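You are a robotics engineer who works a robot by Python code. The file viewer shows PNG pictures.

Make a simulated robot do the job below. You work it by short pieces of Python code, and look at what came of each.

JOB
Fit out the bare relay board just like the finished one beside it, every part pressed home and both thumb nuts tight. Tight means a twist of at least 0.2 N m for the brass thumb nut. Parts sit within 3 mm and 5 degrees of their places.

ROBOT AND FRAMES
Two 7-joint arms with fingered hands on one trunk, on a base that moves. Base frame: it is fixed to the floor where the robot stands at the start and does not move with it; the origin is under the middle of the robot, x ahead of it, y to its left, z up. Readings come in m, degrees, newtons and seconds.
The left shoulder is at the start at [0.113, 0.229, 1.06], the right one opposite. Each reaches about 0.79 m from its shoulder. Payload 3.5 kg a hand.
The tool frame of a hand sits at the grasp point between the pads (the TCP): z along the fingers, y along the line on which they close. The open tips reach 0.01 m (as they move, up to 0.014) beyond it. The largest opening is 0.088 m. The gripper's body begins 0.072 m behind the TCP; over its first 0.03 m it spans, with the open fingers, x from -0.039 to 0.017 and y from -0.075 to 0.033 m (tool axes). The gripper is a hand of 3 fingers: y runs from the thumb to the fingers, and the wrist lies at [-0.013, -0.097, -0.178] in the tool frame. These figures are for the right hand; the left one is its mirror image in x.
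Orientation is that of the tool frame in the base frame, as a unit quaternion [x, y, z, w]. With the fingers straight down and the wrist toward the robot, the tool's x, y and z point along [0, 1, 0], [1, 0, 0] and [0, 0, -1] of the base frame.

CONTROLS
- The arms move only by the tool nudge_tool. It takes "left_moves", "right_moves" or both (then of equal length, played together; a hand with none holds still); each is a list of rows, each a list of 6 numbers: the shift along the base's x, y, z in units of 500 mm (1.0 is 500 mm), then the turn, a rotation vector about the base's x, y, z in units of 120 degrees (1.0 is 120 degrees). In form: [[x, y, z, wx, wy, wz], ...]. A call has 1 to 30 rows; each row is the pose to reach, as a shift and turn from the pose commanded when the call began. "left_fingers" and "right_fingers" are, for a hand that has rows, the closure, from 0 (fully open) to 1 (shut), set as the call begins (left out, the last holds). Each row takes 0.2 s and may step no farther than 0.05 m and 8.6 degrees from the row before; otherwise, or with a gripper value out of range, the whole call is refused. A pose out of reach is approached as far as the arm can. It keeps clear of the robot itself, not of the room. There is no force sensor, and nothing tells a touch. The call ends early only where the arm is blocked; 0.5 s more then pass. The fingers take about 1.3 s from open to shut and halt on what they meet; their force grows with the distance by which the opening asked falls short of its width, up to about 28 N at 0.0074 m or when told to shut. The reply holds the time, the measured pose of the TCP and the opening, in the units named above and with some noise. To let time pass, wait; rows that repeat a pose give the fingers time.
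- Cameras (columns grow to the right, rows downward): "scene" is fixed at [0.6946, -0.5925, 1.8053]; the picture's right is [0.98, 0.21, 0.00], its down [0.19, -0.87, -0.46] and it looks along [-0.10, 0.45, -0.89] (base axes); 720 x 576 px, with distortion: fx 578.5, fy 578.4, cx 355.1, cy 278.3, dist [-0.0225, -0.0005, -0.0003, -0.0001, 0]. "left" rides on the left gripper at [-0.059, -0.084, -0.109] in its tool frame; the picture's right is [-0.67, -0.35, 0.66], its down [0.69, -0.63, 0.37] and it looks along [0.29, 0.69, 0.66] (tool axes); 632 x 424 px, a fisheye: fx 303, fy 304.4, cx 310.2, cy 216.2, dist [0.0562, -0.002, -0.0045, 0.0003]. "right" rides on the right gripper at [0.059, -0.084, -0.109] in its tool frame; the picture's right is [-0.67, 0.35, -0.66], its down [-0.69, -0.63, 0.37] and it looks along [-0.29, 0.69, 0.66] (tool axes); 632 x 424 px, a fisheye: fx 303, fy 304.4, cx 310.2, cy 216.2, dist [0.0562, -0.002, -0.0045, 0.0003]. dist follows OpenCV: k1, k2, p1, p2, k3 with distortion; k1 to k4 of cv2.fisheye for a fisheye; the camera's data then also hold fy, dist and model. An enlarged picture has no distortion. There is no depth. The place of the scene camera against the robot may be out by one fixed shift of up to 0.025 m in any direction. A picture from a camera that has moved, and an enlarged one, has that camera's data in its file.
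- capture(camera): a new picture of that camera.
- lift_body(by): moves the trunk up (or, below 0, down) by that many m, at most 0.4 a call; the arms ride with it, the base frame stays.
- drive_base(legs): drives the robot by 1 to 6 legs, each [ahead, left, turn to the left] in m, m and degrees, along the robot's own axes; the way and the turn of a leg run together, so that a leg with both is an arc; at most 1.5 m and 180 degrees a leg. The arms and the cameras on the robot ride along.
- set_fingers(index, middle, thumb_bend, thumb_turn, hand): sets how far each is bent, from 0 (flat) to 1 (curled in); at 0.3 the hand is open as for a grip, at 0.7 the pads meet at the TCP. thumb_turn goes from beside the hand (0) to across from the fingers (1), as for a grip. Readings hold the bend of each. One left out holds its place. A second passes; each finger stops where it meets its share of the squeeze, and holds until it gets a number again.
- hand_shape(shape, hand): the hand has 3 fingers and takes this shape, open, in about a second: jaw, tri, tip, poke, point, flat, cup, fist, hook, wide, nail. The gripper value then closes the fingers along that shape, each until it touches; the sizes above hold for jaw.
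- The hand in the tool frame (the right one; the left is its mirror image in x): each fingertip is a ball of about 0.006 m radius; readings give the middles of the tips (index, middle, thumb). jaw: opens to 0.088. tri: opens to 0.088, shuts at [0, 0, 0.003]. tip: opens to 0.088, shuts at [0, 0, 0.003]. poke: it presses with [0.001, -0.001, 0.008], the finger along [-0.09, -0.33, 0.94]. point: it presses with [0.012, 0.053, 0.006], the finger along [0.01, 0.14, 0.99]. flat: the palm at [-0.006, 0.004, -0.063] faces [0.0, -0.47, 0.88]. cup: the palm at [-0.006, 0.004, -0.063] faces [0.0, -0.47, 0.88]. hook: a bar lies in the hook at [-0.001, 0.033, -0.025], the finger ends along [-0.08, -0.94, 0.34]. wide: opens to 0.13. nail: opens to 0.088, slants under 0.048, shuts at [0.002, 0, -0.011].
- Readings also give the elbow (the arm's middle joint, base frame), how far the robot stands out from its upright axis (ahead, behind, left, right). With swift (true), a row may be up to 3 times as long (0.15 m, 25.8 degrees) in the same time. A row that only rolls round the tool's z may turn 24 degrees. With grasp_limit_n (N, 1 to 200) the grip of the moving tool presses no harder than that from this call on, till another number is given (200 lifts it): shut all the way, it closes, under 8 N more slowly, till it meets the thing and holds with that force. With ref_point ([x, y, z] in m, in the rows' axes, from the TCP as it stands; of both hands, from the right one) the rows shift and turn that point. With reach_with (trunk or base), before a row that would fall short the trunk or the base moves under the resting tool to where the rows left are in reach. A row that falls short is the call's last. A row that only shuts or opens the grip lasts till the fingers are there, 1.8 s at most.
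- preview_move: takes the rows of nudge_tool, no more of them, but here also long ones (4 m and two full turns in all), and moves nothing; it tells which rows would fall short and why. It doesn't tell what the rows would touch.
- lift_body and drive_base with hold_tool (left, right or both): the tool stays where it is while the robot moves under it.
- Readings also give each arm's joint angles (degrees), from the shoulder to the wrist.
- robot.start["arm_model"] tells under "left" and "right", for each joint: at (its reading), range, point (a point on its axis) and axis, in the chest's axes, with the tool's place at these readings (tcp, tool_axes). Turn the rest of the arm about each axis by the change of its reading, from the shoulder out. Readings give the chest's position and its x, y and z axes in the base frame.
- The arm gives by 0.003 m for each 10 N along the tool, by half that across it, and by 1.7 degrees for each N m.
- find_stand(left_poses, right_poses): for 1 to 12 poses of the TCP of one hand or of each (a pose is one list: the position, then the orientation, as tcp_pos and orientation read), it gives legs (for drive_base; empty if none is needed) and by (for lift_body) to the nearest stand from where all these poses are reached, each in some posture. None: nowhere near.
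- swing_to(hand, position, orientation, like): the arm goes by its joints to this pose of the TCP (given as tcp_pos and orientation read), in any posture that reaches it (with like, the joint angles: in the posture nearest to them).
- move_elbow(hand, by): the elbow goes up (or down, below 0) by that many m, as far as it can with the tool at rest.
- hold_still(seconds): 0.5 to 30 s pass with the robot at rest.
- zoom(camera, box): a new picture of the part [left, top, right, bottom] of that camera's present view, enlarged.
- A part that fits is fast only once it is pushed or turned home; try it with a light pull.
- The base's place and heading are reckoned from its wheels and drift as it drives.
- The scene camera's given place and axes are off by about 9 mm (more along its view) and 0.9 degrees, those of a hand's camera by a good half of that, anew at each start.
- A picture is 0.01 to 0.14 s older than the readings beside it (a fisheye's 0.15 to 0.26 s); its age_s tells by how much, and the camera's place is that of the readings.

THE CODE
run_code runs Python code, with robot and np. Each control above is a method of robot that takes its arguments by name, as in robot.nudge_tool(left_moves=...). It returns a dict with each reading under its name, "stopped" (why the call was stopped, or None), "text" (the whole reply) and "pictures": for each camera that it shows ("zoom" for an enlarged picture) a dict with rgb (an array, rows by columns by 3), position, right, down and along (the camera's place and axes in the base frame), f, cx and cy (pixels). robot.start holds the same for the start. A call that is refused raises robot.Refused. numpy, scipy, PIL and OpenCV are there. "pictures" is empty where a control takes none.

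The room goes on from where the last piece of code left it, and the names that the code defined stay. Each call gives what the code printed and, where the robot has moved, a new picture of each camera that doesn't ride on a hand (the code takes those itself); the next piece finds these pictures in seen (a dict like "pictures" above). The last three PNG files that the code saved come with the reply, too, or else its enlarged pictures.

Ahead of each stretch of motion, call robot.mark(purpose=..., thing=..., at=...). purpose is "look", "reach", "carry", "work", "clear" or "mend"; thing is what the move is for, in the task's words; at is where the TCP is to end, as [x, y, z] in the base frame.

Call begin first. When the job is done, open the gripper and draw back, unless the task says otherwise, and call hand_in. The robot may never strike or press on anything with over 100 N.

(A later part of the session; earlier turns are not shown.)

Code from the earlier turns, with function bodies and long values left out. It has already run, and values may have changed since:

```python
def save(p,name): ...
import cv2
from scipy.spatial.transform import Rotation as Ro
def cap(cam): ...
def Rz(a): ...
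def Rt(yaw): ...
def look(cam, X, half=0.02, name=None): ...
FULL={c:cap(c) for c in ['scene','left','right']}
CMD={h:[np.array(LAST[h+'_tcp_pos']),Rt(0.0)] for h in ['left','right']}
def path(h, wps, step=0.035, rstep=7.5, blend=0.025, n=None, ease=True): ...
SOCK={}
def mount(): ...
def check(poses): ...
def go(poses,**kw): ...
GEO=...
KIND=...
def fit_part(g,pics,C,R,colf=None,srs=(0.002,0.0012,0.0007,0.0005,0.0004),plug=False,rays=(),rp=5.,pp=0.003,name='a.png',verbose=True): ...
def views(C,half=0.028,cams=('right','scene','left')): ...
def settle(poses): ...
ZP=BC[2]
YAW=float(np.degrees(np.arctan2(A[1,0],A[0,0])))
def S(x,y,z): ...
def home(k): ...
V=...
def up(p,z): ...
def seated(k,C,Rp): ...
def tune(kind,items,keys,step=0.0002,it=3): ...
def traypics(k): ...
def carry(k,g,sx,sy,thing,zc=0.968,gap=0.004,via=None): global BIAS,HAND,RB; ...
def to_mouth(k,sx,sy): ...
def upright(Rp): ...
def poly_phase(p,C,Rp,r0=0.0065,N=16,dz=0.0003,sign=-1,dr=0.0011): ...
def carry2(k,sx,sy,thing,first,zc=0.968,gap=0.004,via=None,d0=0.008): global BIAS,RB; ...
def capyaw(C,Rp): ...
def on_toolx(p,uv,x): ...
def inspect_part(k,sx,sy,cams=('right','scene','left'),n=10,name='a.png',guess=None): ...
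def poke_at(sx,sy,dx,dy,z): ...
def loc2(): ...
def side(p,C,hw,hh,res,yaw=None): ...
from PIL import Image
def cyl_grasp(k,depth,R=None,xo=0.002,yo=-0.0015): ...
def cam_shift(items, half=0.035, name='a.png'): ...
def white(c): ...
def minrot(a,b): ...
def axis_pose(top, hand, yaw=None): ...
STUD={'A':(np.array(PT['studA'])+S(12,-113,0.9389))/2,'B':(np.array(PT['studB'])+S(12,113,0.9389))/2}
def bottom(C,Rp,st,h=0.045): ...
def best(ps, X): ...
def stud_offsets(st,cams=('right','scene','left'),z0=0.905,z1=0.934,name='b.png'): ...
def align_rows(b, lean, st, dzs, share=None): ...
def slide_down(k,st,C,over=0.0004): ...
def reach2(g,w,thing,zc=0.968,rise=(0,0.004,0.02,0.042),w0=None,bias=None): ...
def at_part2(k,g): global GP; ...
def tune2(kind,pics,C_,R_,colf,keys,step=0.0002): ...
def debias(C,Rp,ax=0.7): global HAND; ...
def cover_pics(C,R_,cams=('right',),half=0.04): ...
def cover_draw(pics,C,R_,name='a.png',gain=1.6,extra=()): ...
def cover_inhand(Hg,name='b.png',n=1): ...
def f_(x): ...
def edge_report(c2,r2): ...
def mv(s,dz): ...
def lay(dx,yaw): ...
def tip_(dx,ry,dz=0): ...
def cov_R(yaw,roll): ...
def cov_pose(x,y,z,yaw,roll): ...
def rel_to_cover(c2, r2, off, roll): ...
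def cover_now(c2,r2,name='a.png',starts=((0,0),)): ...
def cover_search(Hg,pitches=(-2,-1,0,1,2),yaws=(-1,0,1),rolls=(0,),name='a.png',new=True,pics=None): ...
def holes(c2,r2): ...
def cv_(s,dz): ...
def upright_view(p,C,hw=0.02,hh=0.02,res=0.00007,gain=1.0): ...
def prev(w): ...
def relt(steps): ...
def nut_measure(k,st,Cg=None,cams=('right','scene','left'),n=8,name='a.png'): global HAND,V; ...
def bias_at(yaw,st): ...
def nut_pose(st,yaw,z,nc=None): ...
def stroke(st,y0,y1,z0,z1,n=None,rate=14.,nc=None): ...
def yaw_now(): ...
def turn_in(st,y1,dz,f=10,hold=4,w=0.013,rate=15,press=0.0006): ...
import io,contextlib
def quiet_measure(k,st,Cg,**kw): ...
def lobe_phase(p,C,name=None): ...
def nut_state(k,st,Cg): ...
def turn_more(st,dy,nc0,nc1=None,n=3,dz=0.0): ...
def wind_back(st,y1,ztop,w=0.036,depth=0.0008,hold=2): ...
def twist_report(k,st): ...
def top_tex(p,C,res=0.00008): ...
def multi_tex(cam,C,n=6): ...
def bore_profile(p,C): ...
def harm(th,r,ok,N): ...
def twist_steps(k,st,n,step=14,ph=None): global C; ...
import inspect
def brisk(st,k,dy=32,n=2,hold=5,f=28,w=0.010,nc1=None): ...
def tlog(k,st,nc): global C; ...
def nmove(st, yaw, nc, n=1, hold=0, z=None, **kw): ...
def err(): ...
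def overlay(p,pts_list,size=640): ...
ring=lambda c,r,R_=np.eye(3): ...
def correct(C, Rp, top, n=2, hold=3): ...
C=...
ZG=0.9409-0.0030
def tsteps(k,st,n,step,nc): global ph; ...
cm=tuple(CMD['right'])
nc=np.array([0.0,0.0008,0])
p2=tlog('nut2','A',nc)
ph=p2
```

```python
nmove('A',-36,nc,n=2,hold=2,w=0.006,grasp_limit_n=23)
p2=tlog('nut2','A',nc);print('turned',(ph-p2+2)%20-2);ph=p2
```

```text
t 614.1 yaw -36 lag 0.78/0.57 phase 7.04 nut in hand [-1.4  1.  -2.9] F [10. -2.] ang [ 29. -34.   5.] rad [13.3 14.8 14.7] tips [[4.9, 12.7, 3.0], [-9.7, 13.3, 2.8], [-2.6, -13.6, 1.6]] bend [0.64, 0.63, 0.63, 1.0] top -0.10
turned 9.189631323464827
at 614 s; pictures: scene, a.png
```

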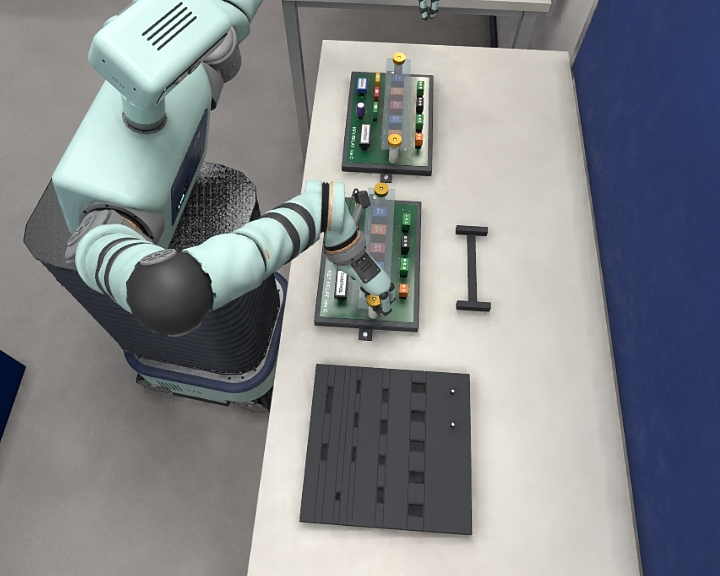

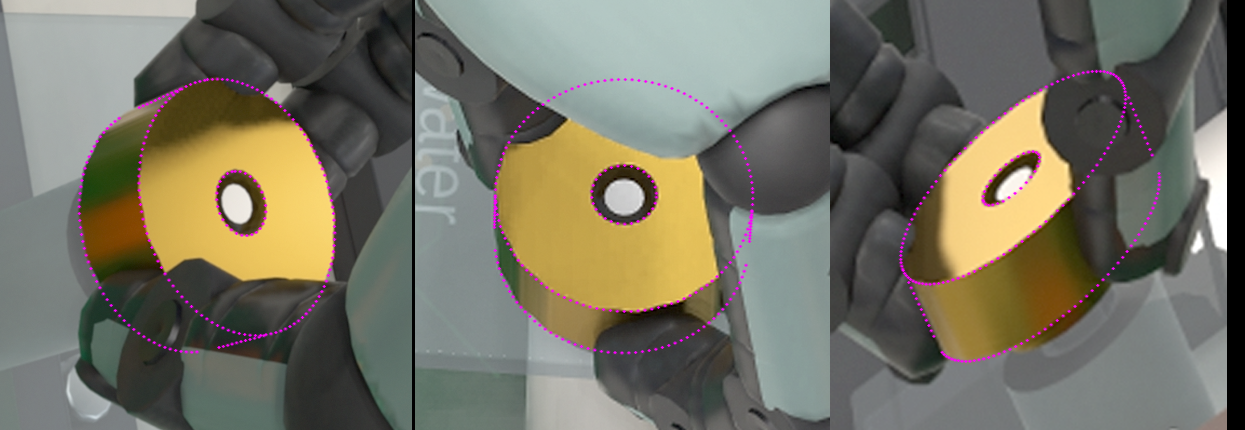

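```python
nmove('A',-42,nc,n=1,hold=3)
p2=tlog('nut2','A',nc);print('turned',(ph-p2+2)%20-2);ph=p2
```

```text
t 615.4 yaw -42 lag -0.00/-0.30 phase 17.20 nut in hand [ 0.5  0.1 -3.7] F [-3.  5.] ang [ 26. -49. -81.] rad [ 8.8 12.2 15.1] tips [[4.3, 8.0, 2.4], [-8.7, 8.2, 1.5], [15.4, -2.3, -1.1]] bend [0.7, 0.7, 0.69, 0.93] top -0.22
turned 9.843031480836224
at 615 s; pictures: scene, a.png
```

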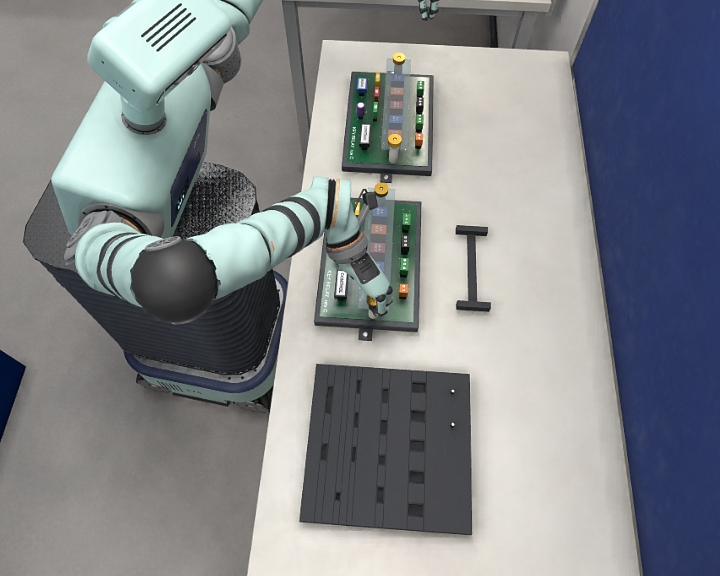

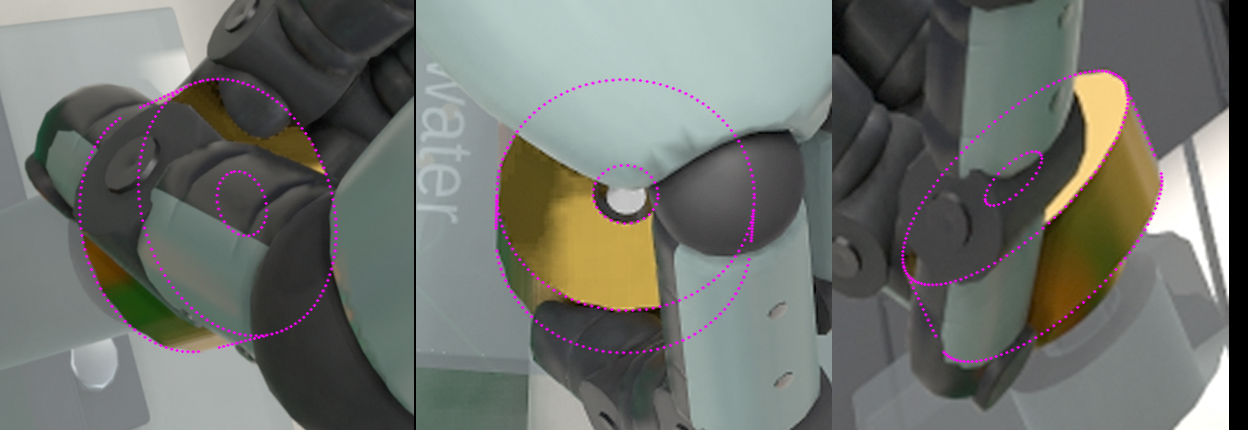

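```python
c0,Rc=CMD['right'][0].copy(),CMD['right'][1].copy()
robot.mark(purpose='clear',thing='second brass thumb nut',at=[float(v) for v in c0+[0,0,0.012]])
go([(c0+[0,0,z],Rc) for z in (0.001,0.004,0.008,0.011,0.012,0.012,0.012,0.012)],w=0.040)
p2=tlog('nut2','A',nc);print([lobe_phase(v,C) for v in V])
```

```text
t 617.1 tcp [0.6524, -0.1698, 0.949] meas-cmd mm [ 0.7  1.4 -0.6] deg [ 0.04 -0.21 -0.2 ] w 0.0409 tips [[0.005, 0.0262, 0.0031], [-0.0093, 0.0262, 0.0031], [-0.0002, -0.0274, 0.0021]]
t 617.1 yaw -42 lag -0.05/-0.20 phase 17.20 nut in hand [0.6 1.3 9. ] F [-4. -3.] ang [ 10. -22.   2.] rad [25.3 26.8 28.7] tips [[5.0, 26.2, 3.1], [-9.3, 26.2, 3.1], [-0.2, -27.4, 2.1]] bend [0.52, 0.51, 0.5, 1.0] top 0.02
[(np.float64(17.27), np.float64(0.119), 345), (np.float64(17.01), np.float64(0.12), 191), (np.float64(17.26), np.float64(0.125), 223)]
at 617 s; pictures: scene, a.png
```

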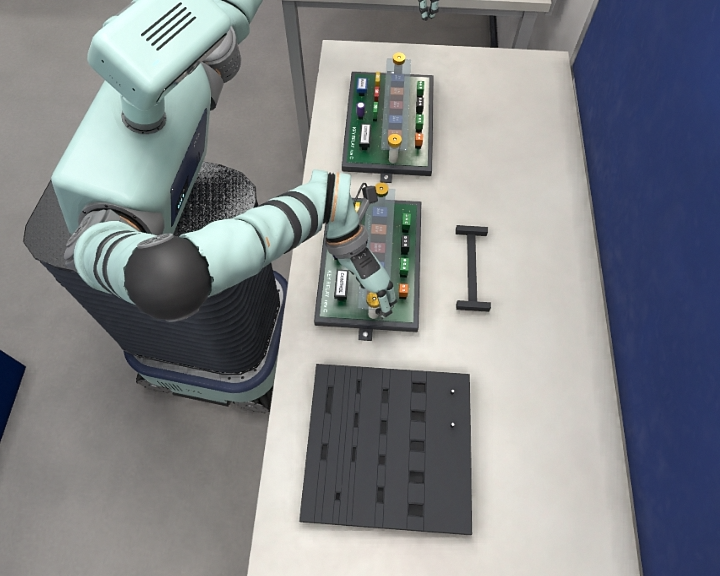

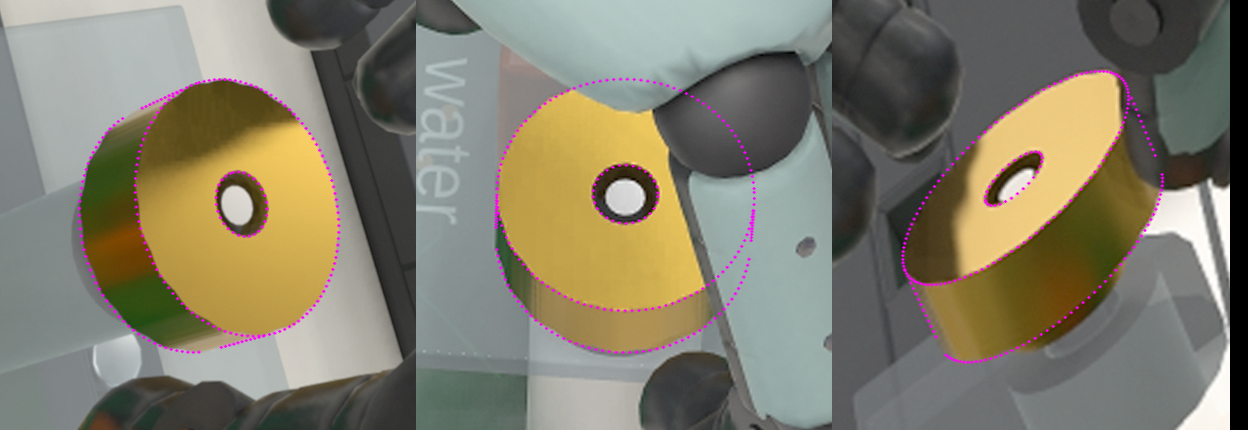

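```python
print({k:(KIND[k]) for k in KIND})
print(SOCK if not hasattr(SOCK,'shape') else SOCK.shape)
M_,m_=mount()
for yaw,pos in ((30,[0.54,-0.33,1.04]),(45,[0.54,-0.33,1.04]),(60,[0.54,-0.33,1.04])):
    Rq=Rt(yaw);Rcam=Rq@M_;tc=np.array(pos)+Rq@m_;out=[]
    for P_ in (S(-60,-110,0),S(60,-110,0),S(-60,110,0),S(60,110,0)):
        q=Rcam.T@(P_-tc);th_=np.arctan2(np.hypot(q[0],q[1]),q[2]);r_=303*th_*(1+0.056*th_**2);out.append((int(310+r_*q[0]/np.hypot(q[0],q[1])),int(216+r_*q[1]/np.hypot(q[0],q[1]))))
    print(yaw,out)
```

```text
{'g1': 'term3', 'g2': 'term3', 'bk': 'term3', 'f50': 'fuse', 'f30': 'fuse', 'f20': 'fuse', 'ro1': 'relay', 'ro2': 'relay', 'rb1': 'relay', 'rb2': 'relay', 'rr': 'relay', 'radio': 'radio', 'ctl': 'ctl', 'cap': 'cap', 'or': 'term2', 'sp1': 'spacer', 'sp2': 'spacer', 'cv': 'cover', 'nut1': 'nut', 'nut2': 'nut'}
{'T72': array([62.5255, 72.3125, 12.8463, 26.1813,  8.7758,  7.3518]), 'T24': array([62.3036, 24.1629, 12.8589, 26.1332,  8.7614,  7.4321]), 'T-24': array([ 62.1484, -23.9384,  12.7666,  25.8373,   8.9846,   7.3409]), 'T-72': array([ 61.894 , -72.0937,  12.7285,  17.4971,   9.1043,   7.26  ]), 'R78': array([12.3016, 78.525 , 25.8585, 19.8506,  8.8443,  7.4348]), 'R39': array([12.1536, 39.4351, 25.8148, 19.8458,  8.8443,  7.3838]), 'R0': array([12.0092,  0.2886, 25.7829, 19.7196,  8.9877,  7.2768]), 'R-39': array([ 11.8205, -38.7777,  25.8036,  19.7831,   9.1084,   7.2394]), 'R-78': array([ 11.6045, -77.8626,  25.846 ,  19.6747,   9.2254,   7.3029]), 'F88': array([-30.6507,  88.6918,   8.5604,  25.8738,   9.0862,   7.251 ]), 'F44': array([-30.9093,  44.5997,   8.7626,  25.8666,   8.8846,   7.2596]), 'F0': array([-31.0997,   0.5224,   8.7223,  25.785 ,   8.9311,   7.2778]), 'RADIO': array([-63.8703,  72.7908,  11.8676,  27.8614,   9.0211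,   7.3853]), 'CAP': array([-62.1939,  -1.3851,   9.7333,  13.7399,   8.9396,   7.3292]), 'CTL': array([-48.4493, -67.5403,  11.6831,  47.8552,   9.0994,   7.3396])}
30 [(99, 292), (128, 278), (73, 236), (103, 224)]
45 [(110, 293), (142, 287), (99, 234), (130, 230)]
60 [(121, 297), (154, 299), (125, 238), (155, 242)]
at 617 s; pictures: none, as the robot has not moved
```

```python
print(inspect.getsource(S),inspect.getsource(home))
for yaw,pos in ((20,[0.54,-0.30,1.04]),(30,[0.54,-0.33,1.04]),(45,[0.54,-0.30,1.04]),(45,[0.55,-0.26,1.03])):
    Rq=Rt(yaw);Rcam=Rq@M_;tc=np.array(pos)+Rq@m_;out=[]
    for P_ in (S(-70,-110,ZP),S(70,-110,ZP),S(-70,110,ZP),S(70,110,ZP)):
        q=Rcam.T@(P_-tc);th_=np.arctan2(np.hypot(q[0],q[1]),q[2]);r_=303*th_*(1+0.056*th_**2);out.append((int(310+r_*q[0]/np.hypot(q[0],q[1])),int(216+r_*q[1]/np.hypot(q[0],q[1]))))
    print(yaw,pos,out)
```

```text
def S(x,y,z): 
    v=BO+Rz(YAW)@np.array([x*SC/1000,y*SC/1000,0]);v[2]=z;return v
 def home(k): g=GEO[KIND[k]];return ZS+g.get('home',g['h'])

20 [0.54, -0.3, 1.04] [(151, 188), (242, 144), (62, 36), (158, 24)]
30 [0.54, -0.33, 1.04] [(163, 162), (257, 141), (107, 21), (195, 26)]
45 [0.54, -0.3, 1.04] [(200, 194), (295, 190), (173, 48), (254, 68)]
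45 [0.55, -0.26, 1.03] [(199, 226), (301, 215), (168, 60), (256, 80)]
at 617 s; pictures: none, as the robot has not moved
```

```python
p0=CMD['right'][0].copy();end=np.array([0.545,-0.30,1.04])
robot.mark(purpose='clear',thing='relay board',at=[float(v) for v in end])
ps=path('right',[(p0+[0,0,0.05],30),(end,30)],step=0.03,rstep=7)
print(check(settle(ps)))
go(settle(ps)+[ps[-1]],w=0.088)
R,t=loc2();FULL['scene']=cap('scene')
save(FULL['right'],'b.png') if False else Image.fromarray(np.asarray(FULL['right']['rgb']).astype(np.uint8)).save('b.png')
z=robot.zoom(camera='scene',box=[290,40,460,350]);Image.fromarray(np.asarray(z['pictures']['zoom']['rgb']).astype(np.uint8)).save('a.png')
```

```text
every row is in reach
t 620.6 tcp [0.5438, -0.3003, 1.0414] meas-cmd mm [-1.2 -0.3  1.4] deg [ 0.41  0.03 -0.  ] w 0.0838 tips [[0.0048, 0.0497, 0.0016], [-0.0095, 0.0485, 0.0038], [0.0006, -0.0497, 0.001]]
right 10 marks, corr mm [-1.09  1.14 -0.49] deg [-0.04 -0.02  0.01] err 0.19 out 0 age 0.23
tool [ 0.5426 -0.3006  1.0411] bias mm [-2.37 -0.56  1.11] deg [ 0.34 -0.03 -0.1 ] (seen)
left 20 marks, corr mm [-0.88  0.99  1.52] deg [ 0.01  0.04 -0.03] err 0.16 out 0 age 0.173
at 621 s; pictures: scene, b.png, a.png
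```

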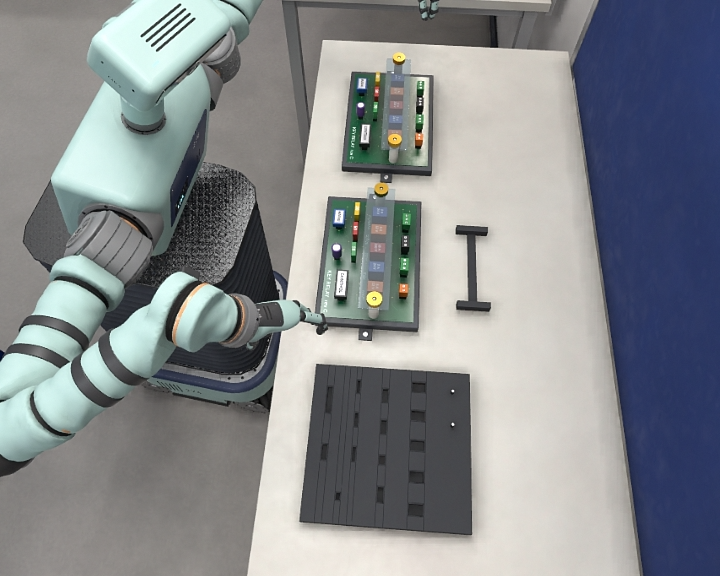

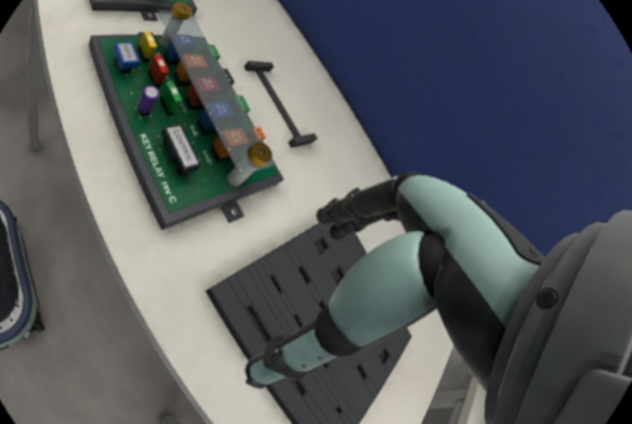

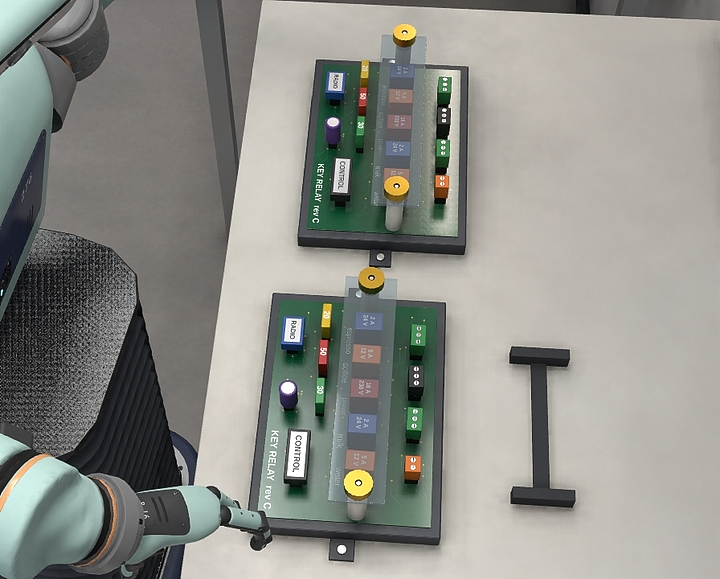

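```python
RES={}
def err(k,c_,r_,sx,sy):
    d=Rz(-YAW)@(c_-S(sx,sy,home(k)))*1e3;a=np.degrees(Ro.from_matrix(Rz(-YAW)@r_).as_rotvec());RES[k]=(d,a)
def sk(n): return SOCK[n][0],SOCK[n][1]
import itertools
PL={'f20':'F88','f50':'F44','f30':'F0','radio':'RADIO','cap':'CAP','ctl':'CTL','g1':'T72','bk':'T24','g2':'T-24','or':'T-72'}
NOM={'f20':(-31,88),'f50':(-31,44),'f30':(-31,0),'radio':(-64,72),'cap':(-62,-2),'ctl':(-48,-68),'g1':(62,72),'bk':(62,24),'g2':(62,-24),'or':(62,-72)}
ims=[]
for k in ('f20','f50','f30','radio','cap','ctl'):
    buf=io.StringIO()
    with contextlib.redirect_stdout(buf): inspect_part(k,*NOM[k],n=6,name='t.png')
    print(k,np.round(RES[k][0],2),np.round(RES[k][1],1),buf.getvalue().strip().split('\n')[-1][-40:]);im=Image.open('t.png');ims.append(np.asarray(im.resize((750,250))))
Image.fromarray(np.vstack([np.hstack(ims[i:i+2]) for i in (0,2,4)])).save('a.png')
```

```text
f20 [-0.17 -0.37 -0.14] [ 0.7 -0.6 -0.4] 68 -0.63 -0.38] n [135, 83, 96] med 0.08
f50 [-0.12 -0.27 -0.  ] [0.3 1.6 0.9] 0.32 1.63 0.94] n [96, 89, 69] med 0.077
f30 [-0.09 -0.19  0.2 ] [-0.4 -0.5  1.9]  -0.53  1.86] n [143, 108, 96] med 0.058
radio [-0.07 -0.15  0.01] [-0.1 -0.2 -0. ] -0.23 -0.03] n [266, 217, 227] med 0.083
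cap [-0.15 -0.75  0.17] [ 0.9 -0.5 -4.2] 89 -0.51 -4.22] n [92, 85, 90] med 0.049
ctl [0.04 0.24 0.08] [-0.2  0.3  0.2]  0.25  0.15] n [359, 302, 307] med 0.077
at 621 s; pictures: t.png, a.png
```

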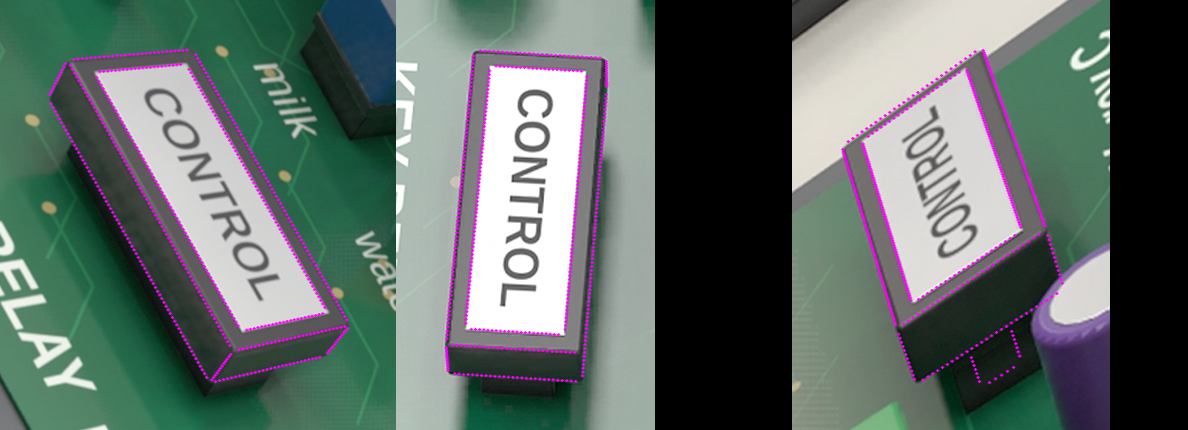

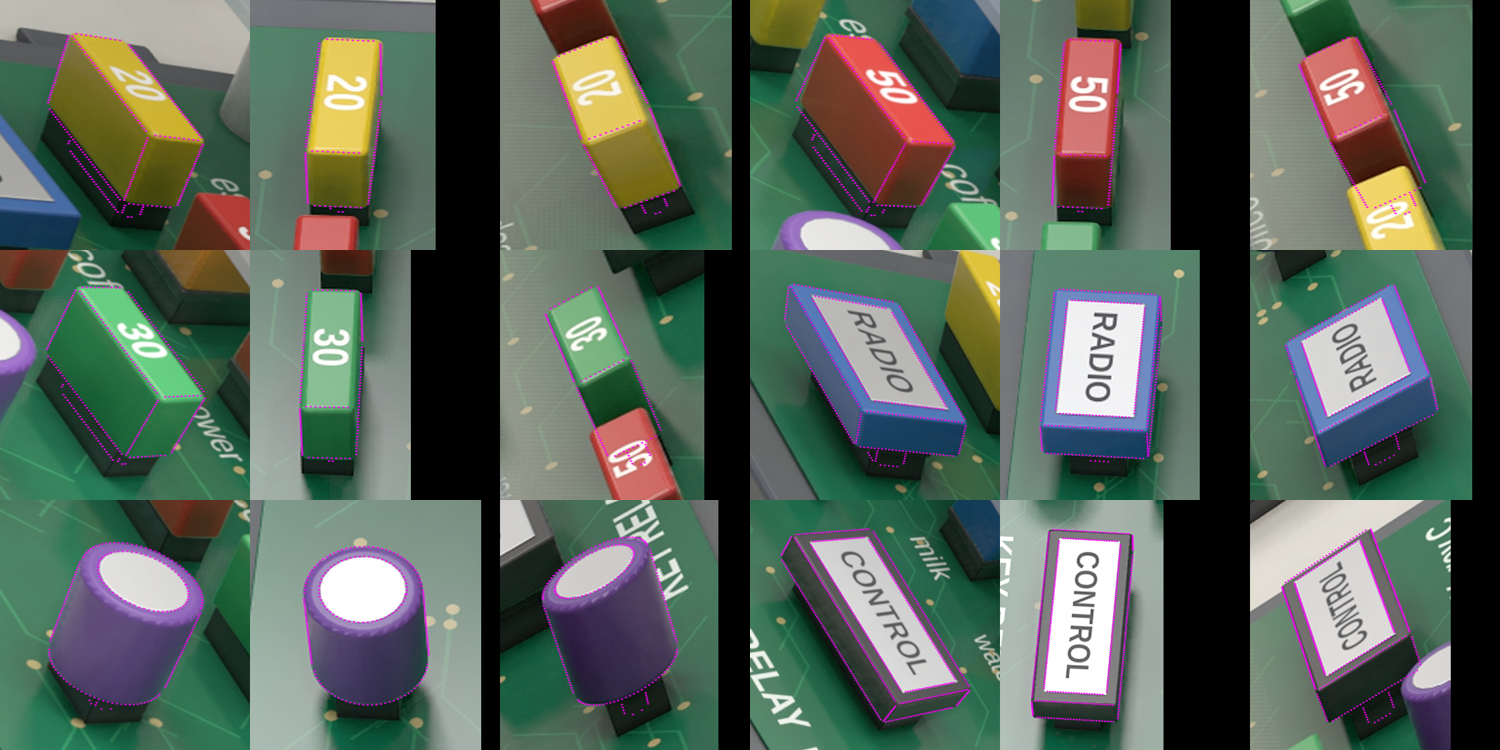

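```python
NOM.update({'ro1':(12,-78),'rb1':(12,-39),'rr':(12,0),'ro2':(12,39),'rb2':(12,78)})
ims=[]
for k in ('g1','bk','g2','or','ro1','rb1','rr','ro2','rb2'):
    buf=io.StringIO()
    try:
        with contextlib.redirect_stdout(buf): inspect_part(k,*NOM[k],n=5,name='t.png')
        print(k,np.round(RES[k][0],2),np.round(RES[k][1],1),buf.getvalue().strip().split('\n')[-1][-28:]);im=Image.open('t.png');ims.append(np.asarray(im.resize((750,250))))
    except Exception as e: print(k,'ERR',e);ims.append(np.zeros((250,750,3),np.uint8))
for k,st in (('nut1','B'),('nut2','A')): quiet_measure(k,st,up(STUD[st],0.9409),name='t.png');print([lobe_phase(v,up(STUD[st],0.9409))[0] for v in V])
ims.append(np.asarray(Image.open('t.png').resize((750,250))))
Image.fromarray(np.vstack([np.hstack(ims[i:i+2]) for i in (0,2,4,6,8)])).save('a.png')
z1=robot.zoom(camera='scene',box=[335,48,445,182])['pictures']['zoom']['rgb'];z2=robot.zoom(camera='scene',box=[308,178,432,335])['pictures']['zoom']['rgb']
f_=lambda z:cv2.resize(np.asarray(z).astype(np.uint8),(int(900*z.shape[1]/z.shape[0]),900),interpolation=cv2.INTER_CUBIC)
Image.fromarray(np.hstack([f_(z1),f_(z2)])).save('b.png')
```

```text
g1 [ 0.47  0.08 -0.03] [ 0.1  1.  -1.1] ] n [85, 164, 196] med 0.068
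bk [-0.08  0.04 -0.04] [-0.5 -0.1  2.2]  n [150, 165, 201] med 0.075
g2 [-0.21  0.   -0.12] [-0.1 -0.3 -1.6] ] n [86, 162, 191] med 0.076
or [ 0.03 -0.36 -0.21] [-0.4  0.3  0.6] ] n [77, 130, 135] med 0.066
ro1 [-1.4  -1.01  0.46] [ 1.8 -2.4 -0. ] 0.03] n [70, 3, 0] med 0.047
rb1 [-0.04 -0.07 -0.13] [-0.9  0.5 -0.1] .13] n [75, 21, 0] med 0.037
rr [-2.96 -3.01  1.75] [ 4.8 -6.4 -3.4] 3.36] n [27, 0, 0] med 0.039
ro2 [-1.2  -0.46  0.47] [-1.6 -1.6 -2.9] 2.93] n [92, 0, 0] med 0.023
rb2 [ 0.23 -1.44 -0.36] [1.3 0.6 1.4] .39] n [62, 24, 0] med 0.032
   ] bias mm [-2.35 -0.56  1.14] deg [ 0.34 -0.03 -0.1 ] (seen)
   nut bottom from stud top [  0.13  -0.04 -14.15] lean [-0.18 -0.06] to go -0.05 in hand [266.27 244.6  102.42]
[np.float64(13.51), np.float64(13.65), np.float64(13.82)]
   ] bias mm [-2.35 -0.56  1.14] deg [ 0.34 -0.03 -0.1 ] (seen)
   nut bottom from stud top [ -0.07  -0.29 -14.02] lean [0.08 0.39] to go 0.08 in hand [ 56.99 157.61 100.98]
[np.float64(17.29), np.float64(17.18), np.float64(17.12)]
at 621 s; pictures: t.png, a.png
```

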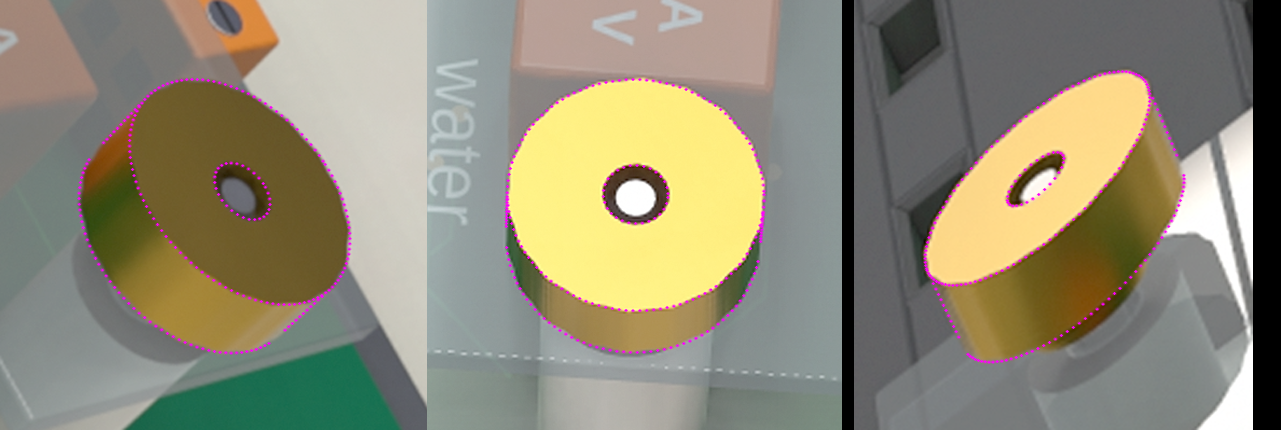

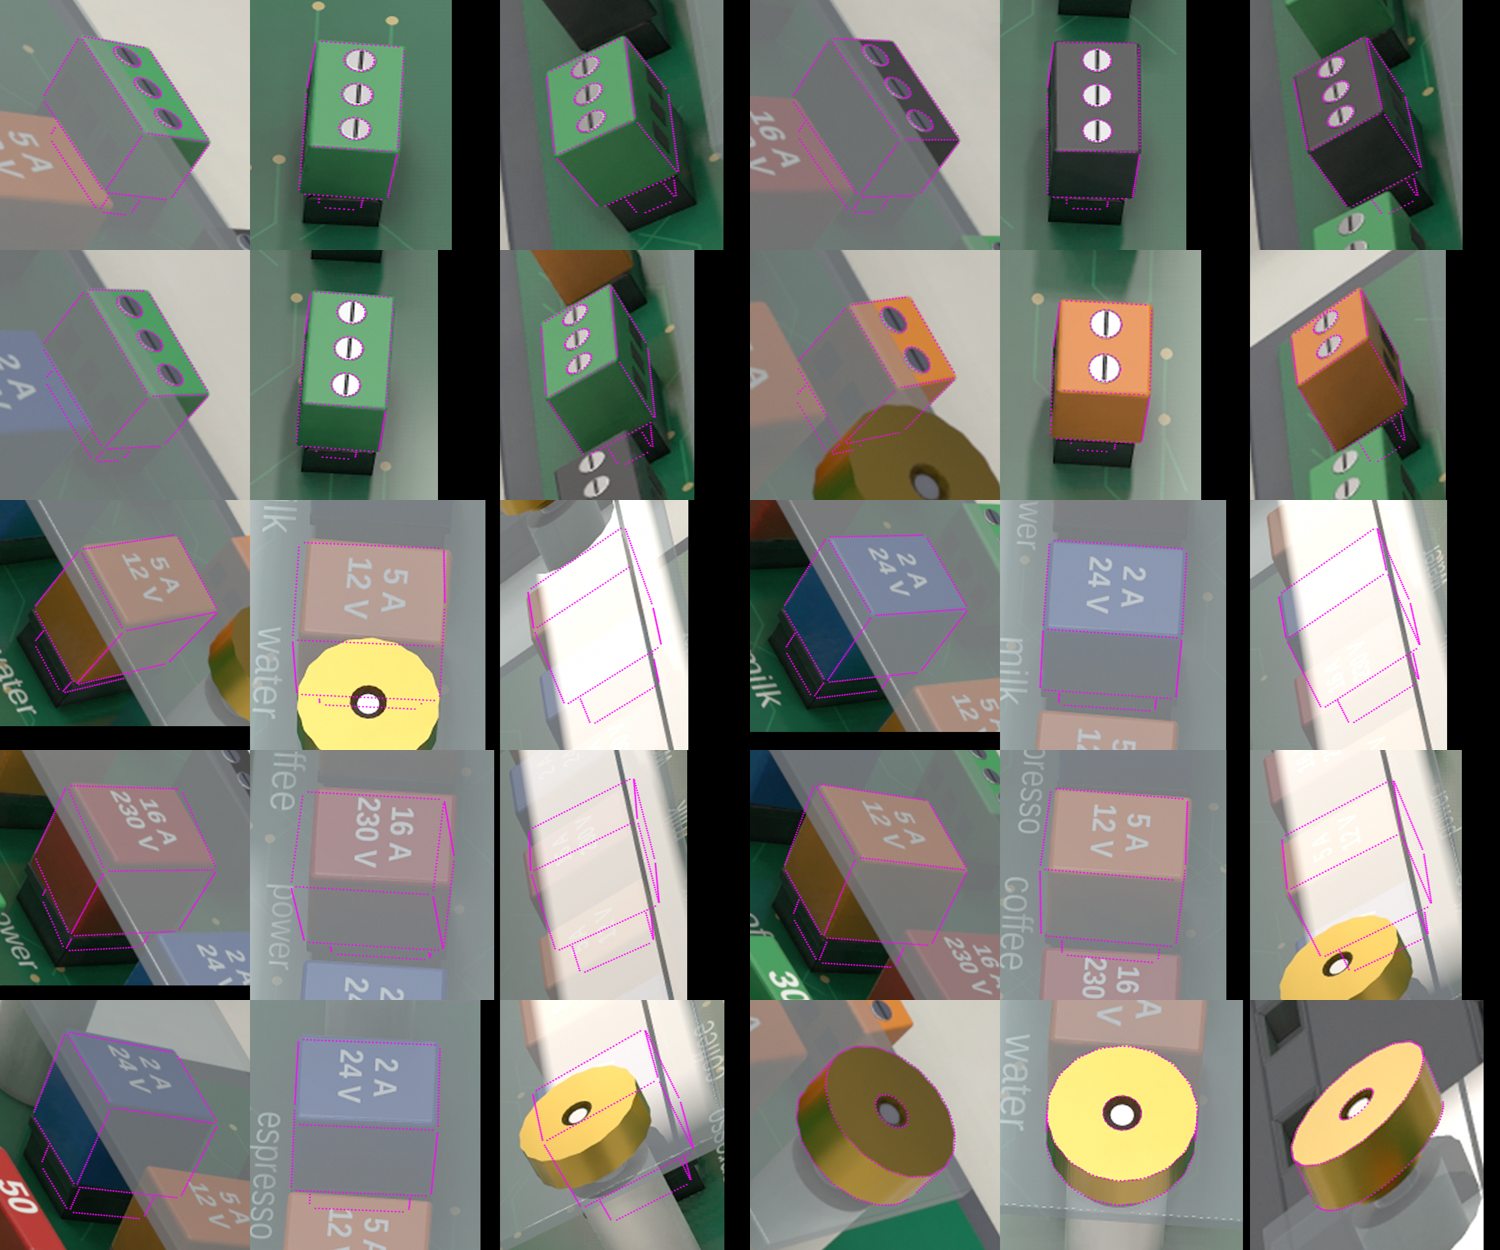

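```python
anyc=lambda v:np.ones(v.shape[:-1],bool)
ims=[]
for k in ('ro1','rb1','rr','ro2','rb2'):
    G_=GEO['relay'];Cg=S(*NOM[k],home(k));vs=views(Cg-[0,0,G_['h']/2],0.028,('right','scene'));buf=io.StringIO()
    with contextlib.redirect_stdout(buf): c_,r_=fit_part(G_,vs,Cg,Rz(YAW),anyc,srs=(0.0012,0.0008,0.0005,0.0004),name='t.png')
    err(k,c_,r_,*NOM[k]);print(k,np.round(RES[k][0],2),np.round(RES[k][1],1),buf.getvalue().strip().split('\n')[-1][-28:]);ims.append(np.asarray(Image.open('t.png').resize((500,250))))
ims.append(ims[0]*0)
Image.fromarray(np.vstack([np.hstack(ims[i:i+3]) for i in (0,3)])).save('t.png')
Image.fromarray(np.hstack([f_(z1),f_(z2)])).resize((1190,730)).save('c.png')
```

```text
ro1 [ 0.02 -0.06 -0.04] [-0.7  0.9 -0.6] 0.59] n [180, 138] med 0.068
rb1 [ 0.04 -0.08 -0.03] [-1.   1.   0.6] 0.58] n [168, 122] med 0.062
rr [ 0.05 -0.15  0.02] [-0.9  0.6  0.7] 0.7 ] n [167, 124] med 0.063
ro2 [ 0.08  0.02 -0.12] [-1.1  0.5 -0.5] -0.54] n [152, 122] med 0.06
rb2 [ 0.19 -0.4  -0.04] [-0.8  0.8  0.9] 0.93] n [137, 110] med 0.051
at 621 s; pictures: t.png, c.png
```

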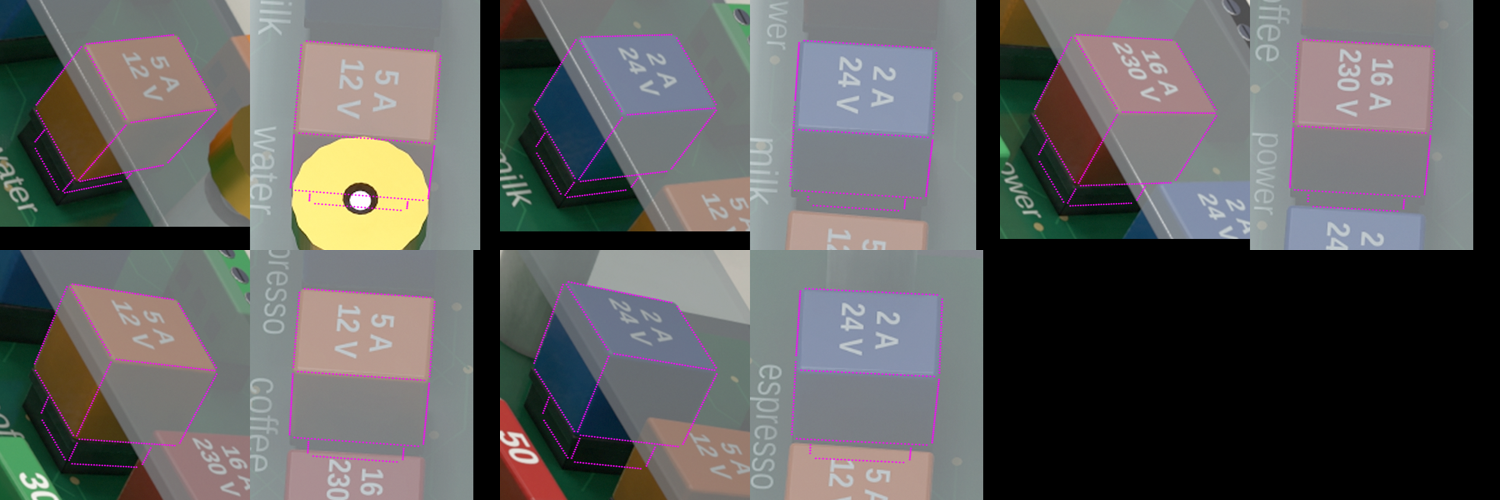

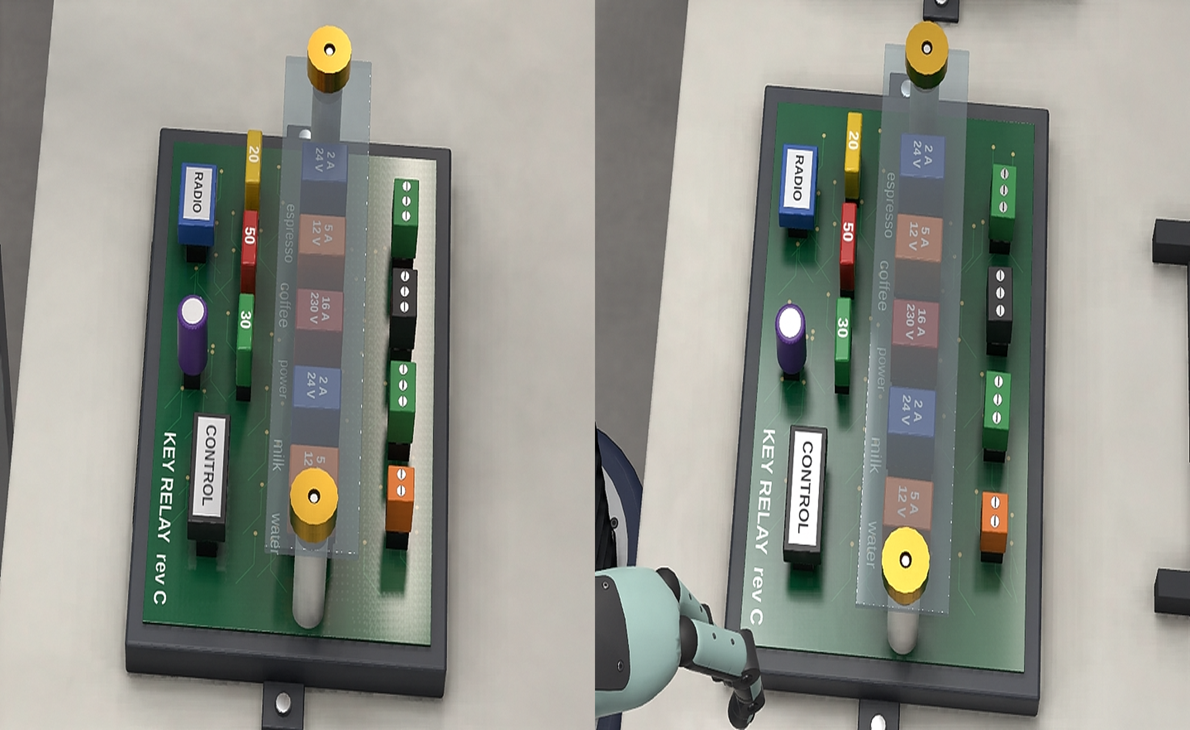

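```python
LAST=robot.hold_still(seconds=4)
for k,st in (('nut1','B'),('nut2','A')):
    C,_,_,_=quiet_measure(k,st,up(STUD[st],0.9409),name=None);print([lobe_phase(v,C)[0] for v in V])
ims=[]
for yy in (0,340):
    try:
        p=look('left',S(55,yy,ZP+0.015),0.10);ims.append(cv2.resize(np.asarray(p['rgb']).astype(np.uint8),(640,640)))
    except Exception as e: print(e)
Image.fromarray(np.hstack(ims)).save('a.png')
Image.fromarray(np.asarray(cap('left')['rgb']).astype(np.uint8)).save('b.png')
```

```text
] bias mm [-2.27 -0.42  0.88] deg [ 0.34  0.02 -0.18] (seen)
   nut bottom from stud top [  0.11  -0.13 -14.07] lean [-0.22 -0.09] to go 0.03 in hand [266.43 244.1  101.99]
[np.float64(13.65), np.float64(13.71), np.float64(13.79)]
   ] bias mm [-2.28 -0.4   0.88] deg [ 0.33  0.02 -0.19] (seen)
   nut bottom from stud top [ -0.07  -0.26 -14.06] lean [0.07 0.37] to go 0.04 in hand [ 57.11 157.47 100.64]
[np.float64(17.35), np.float64(17.2), np.float64(17.3)]
at 625 s; pictures: scene, a.png, b.png
```

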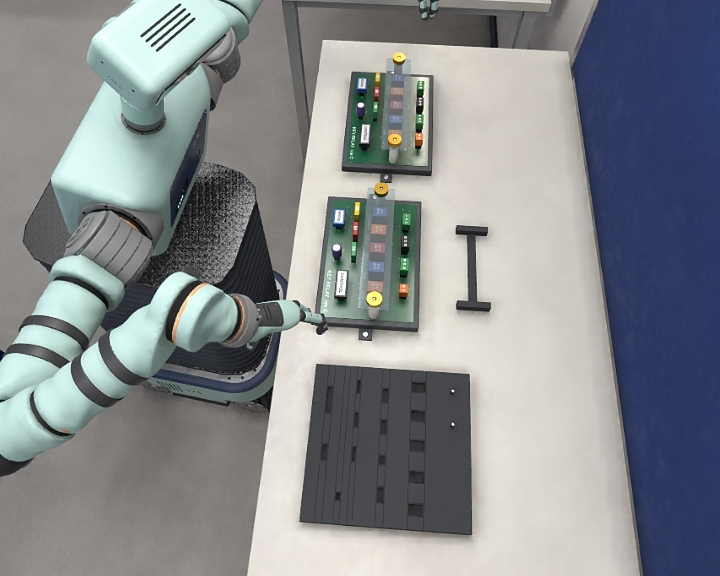

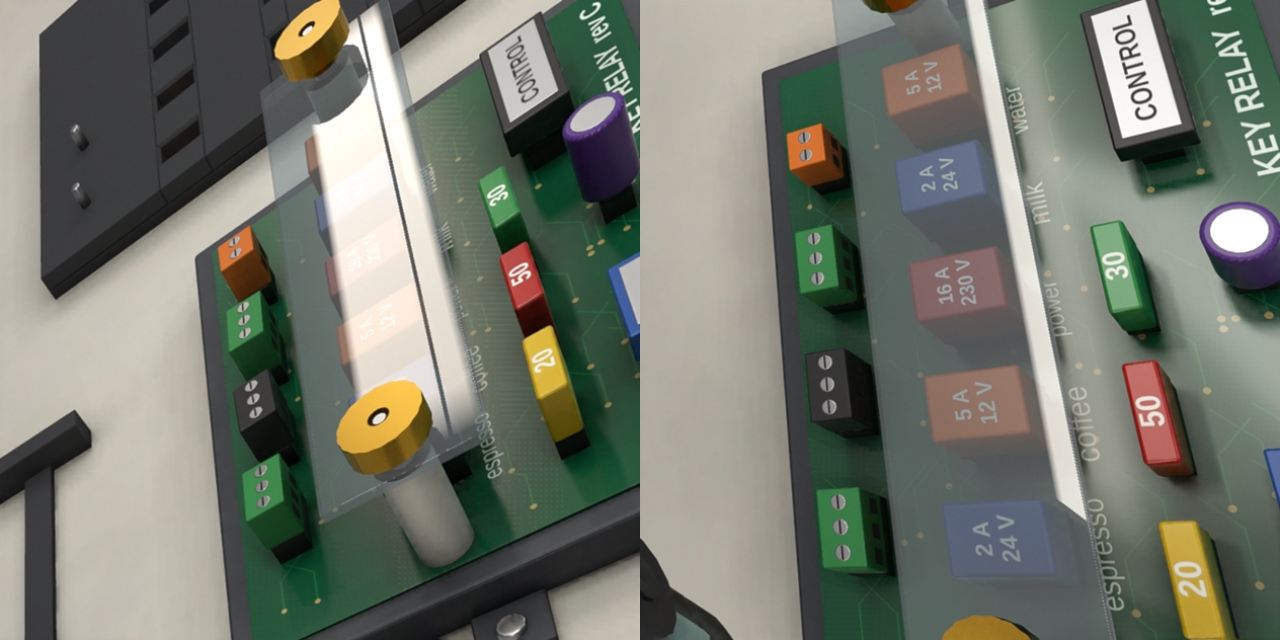

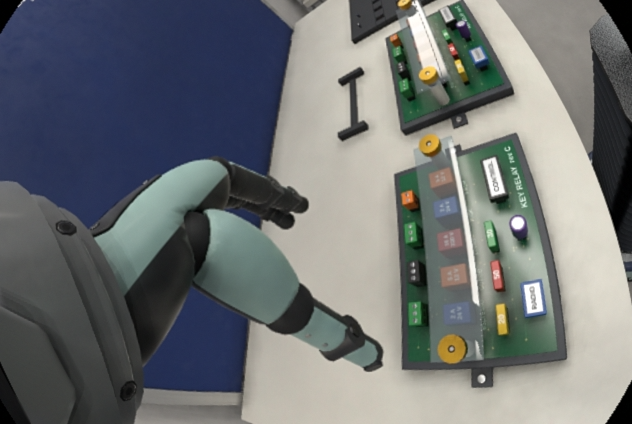

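Request:
hand_in()

```text
Handed in.
```

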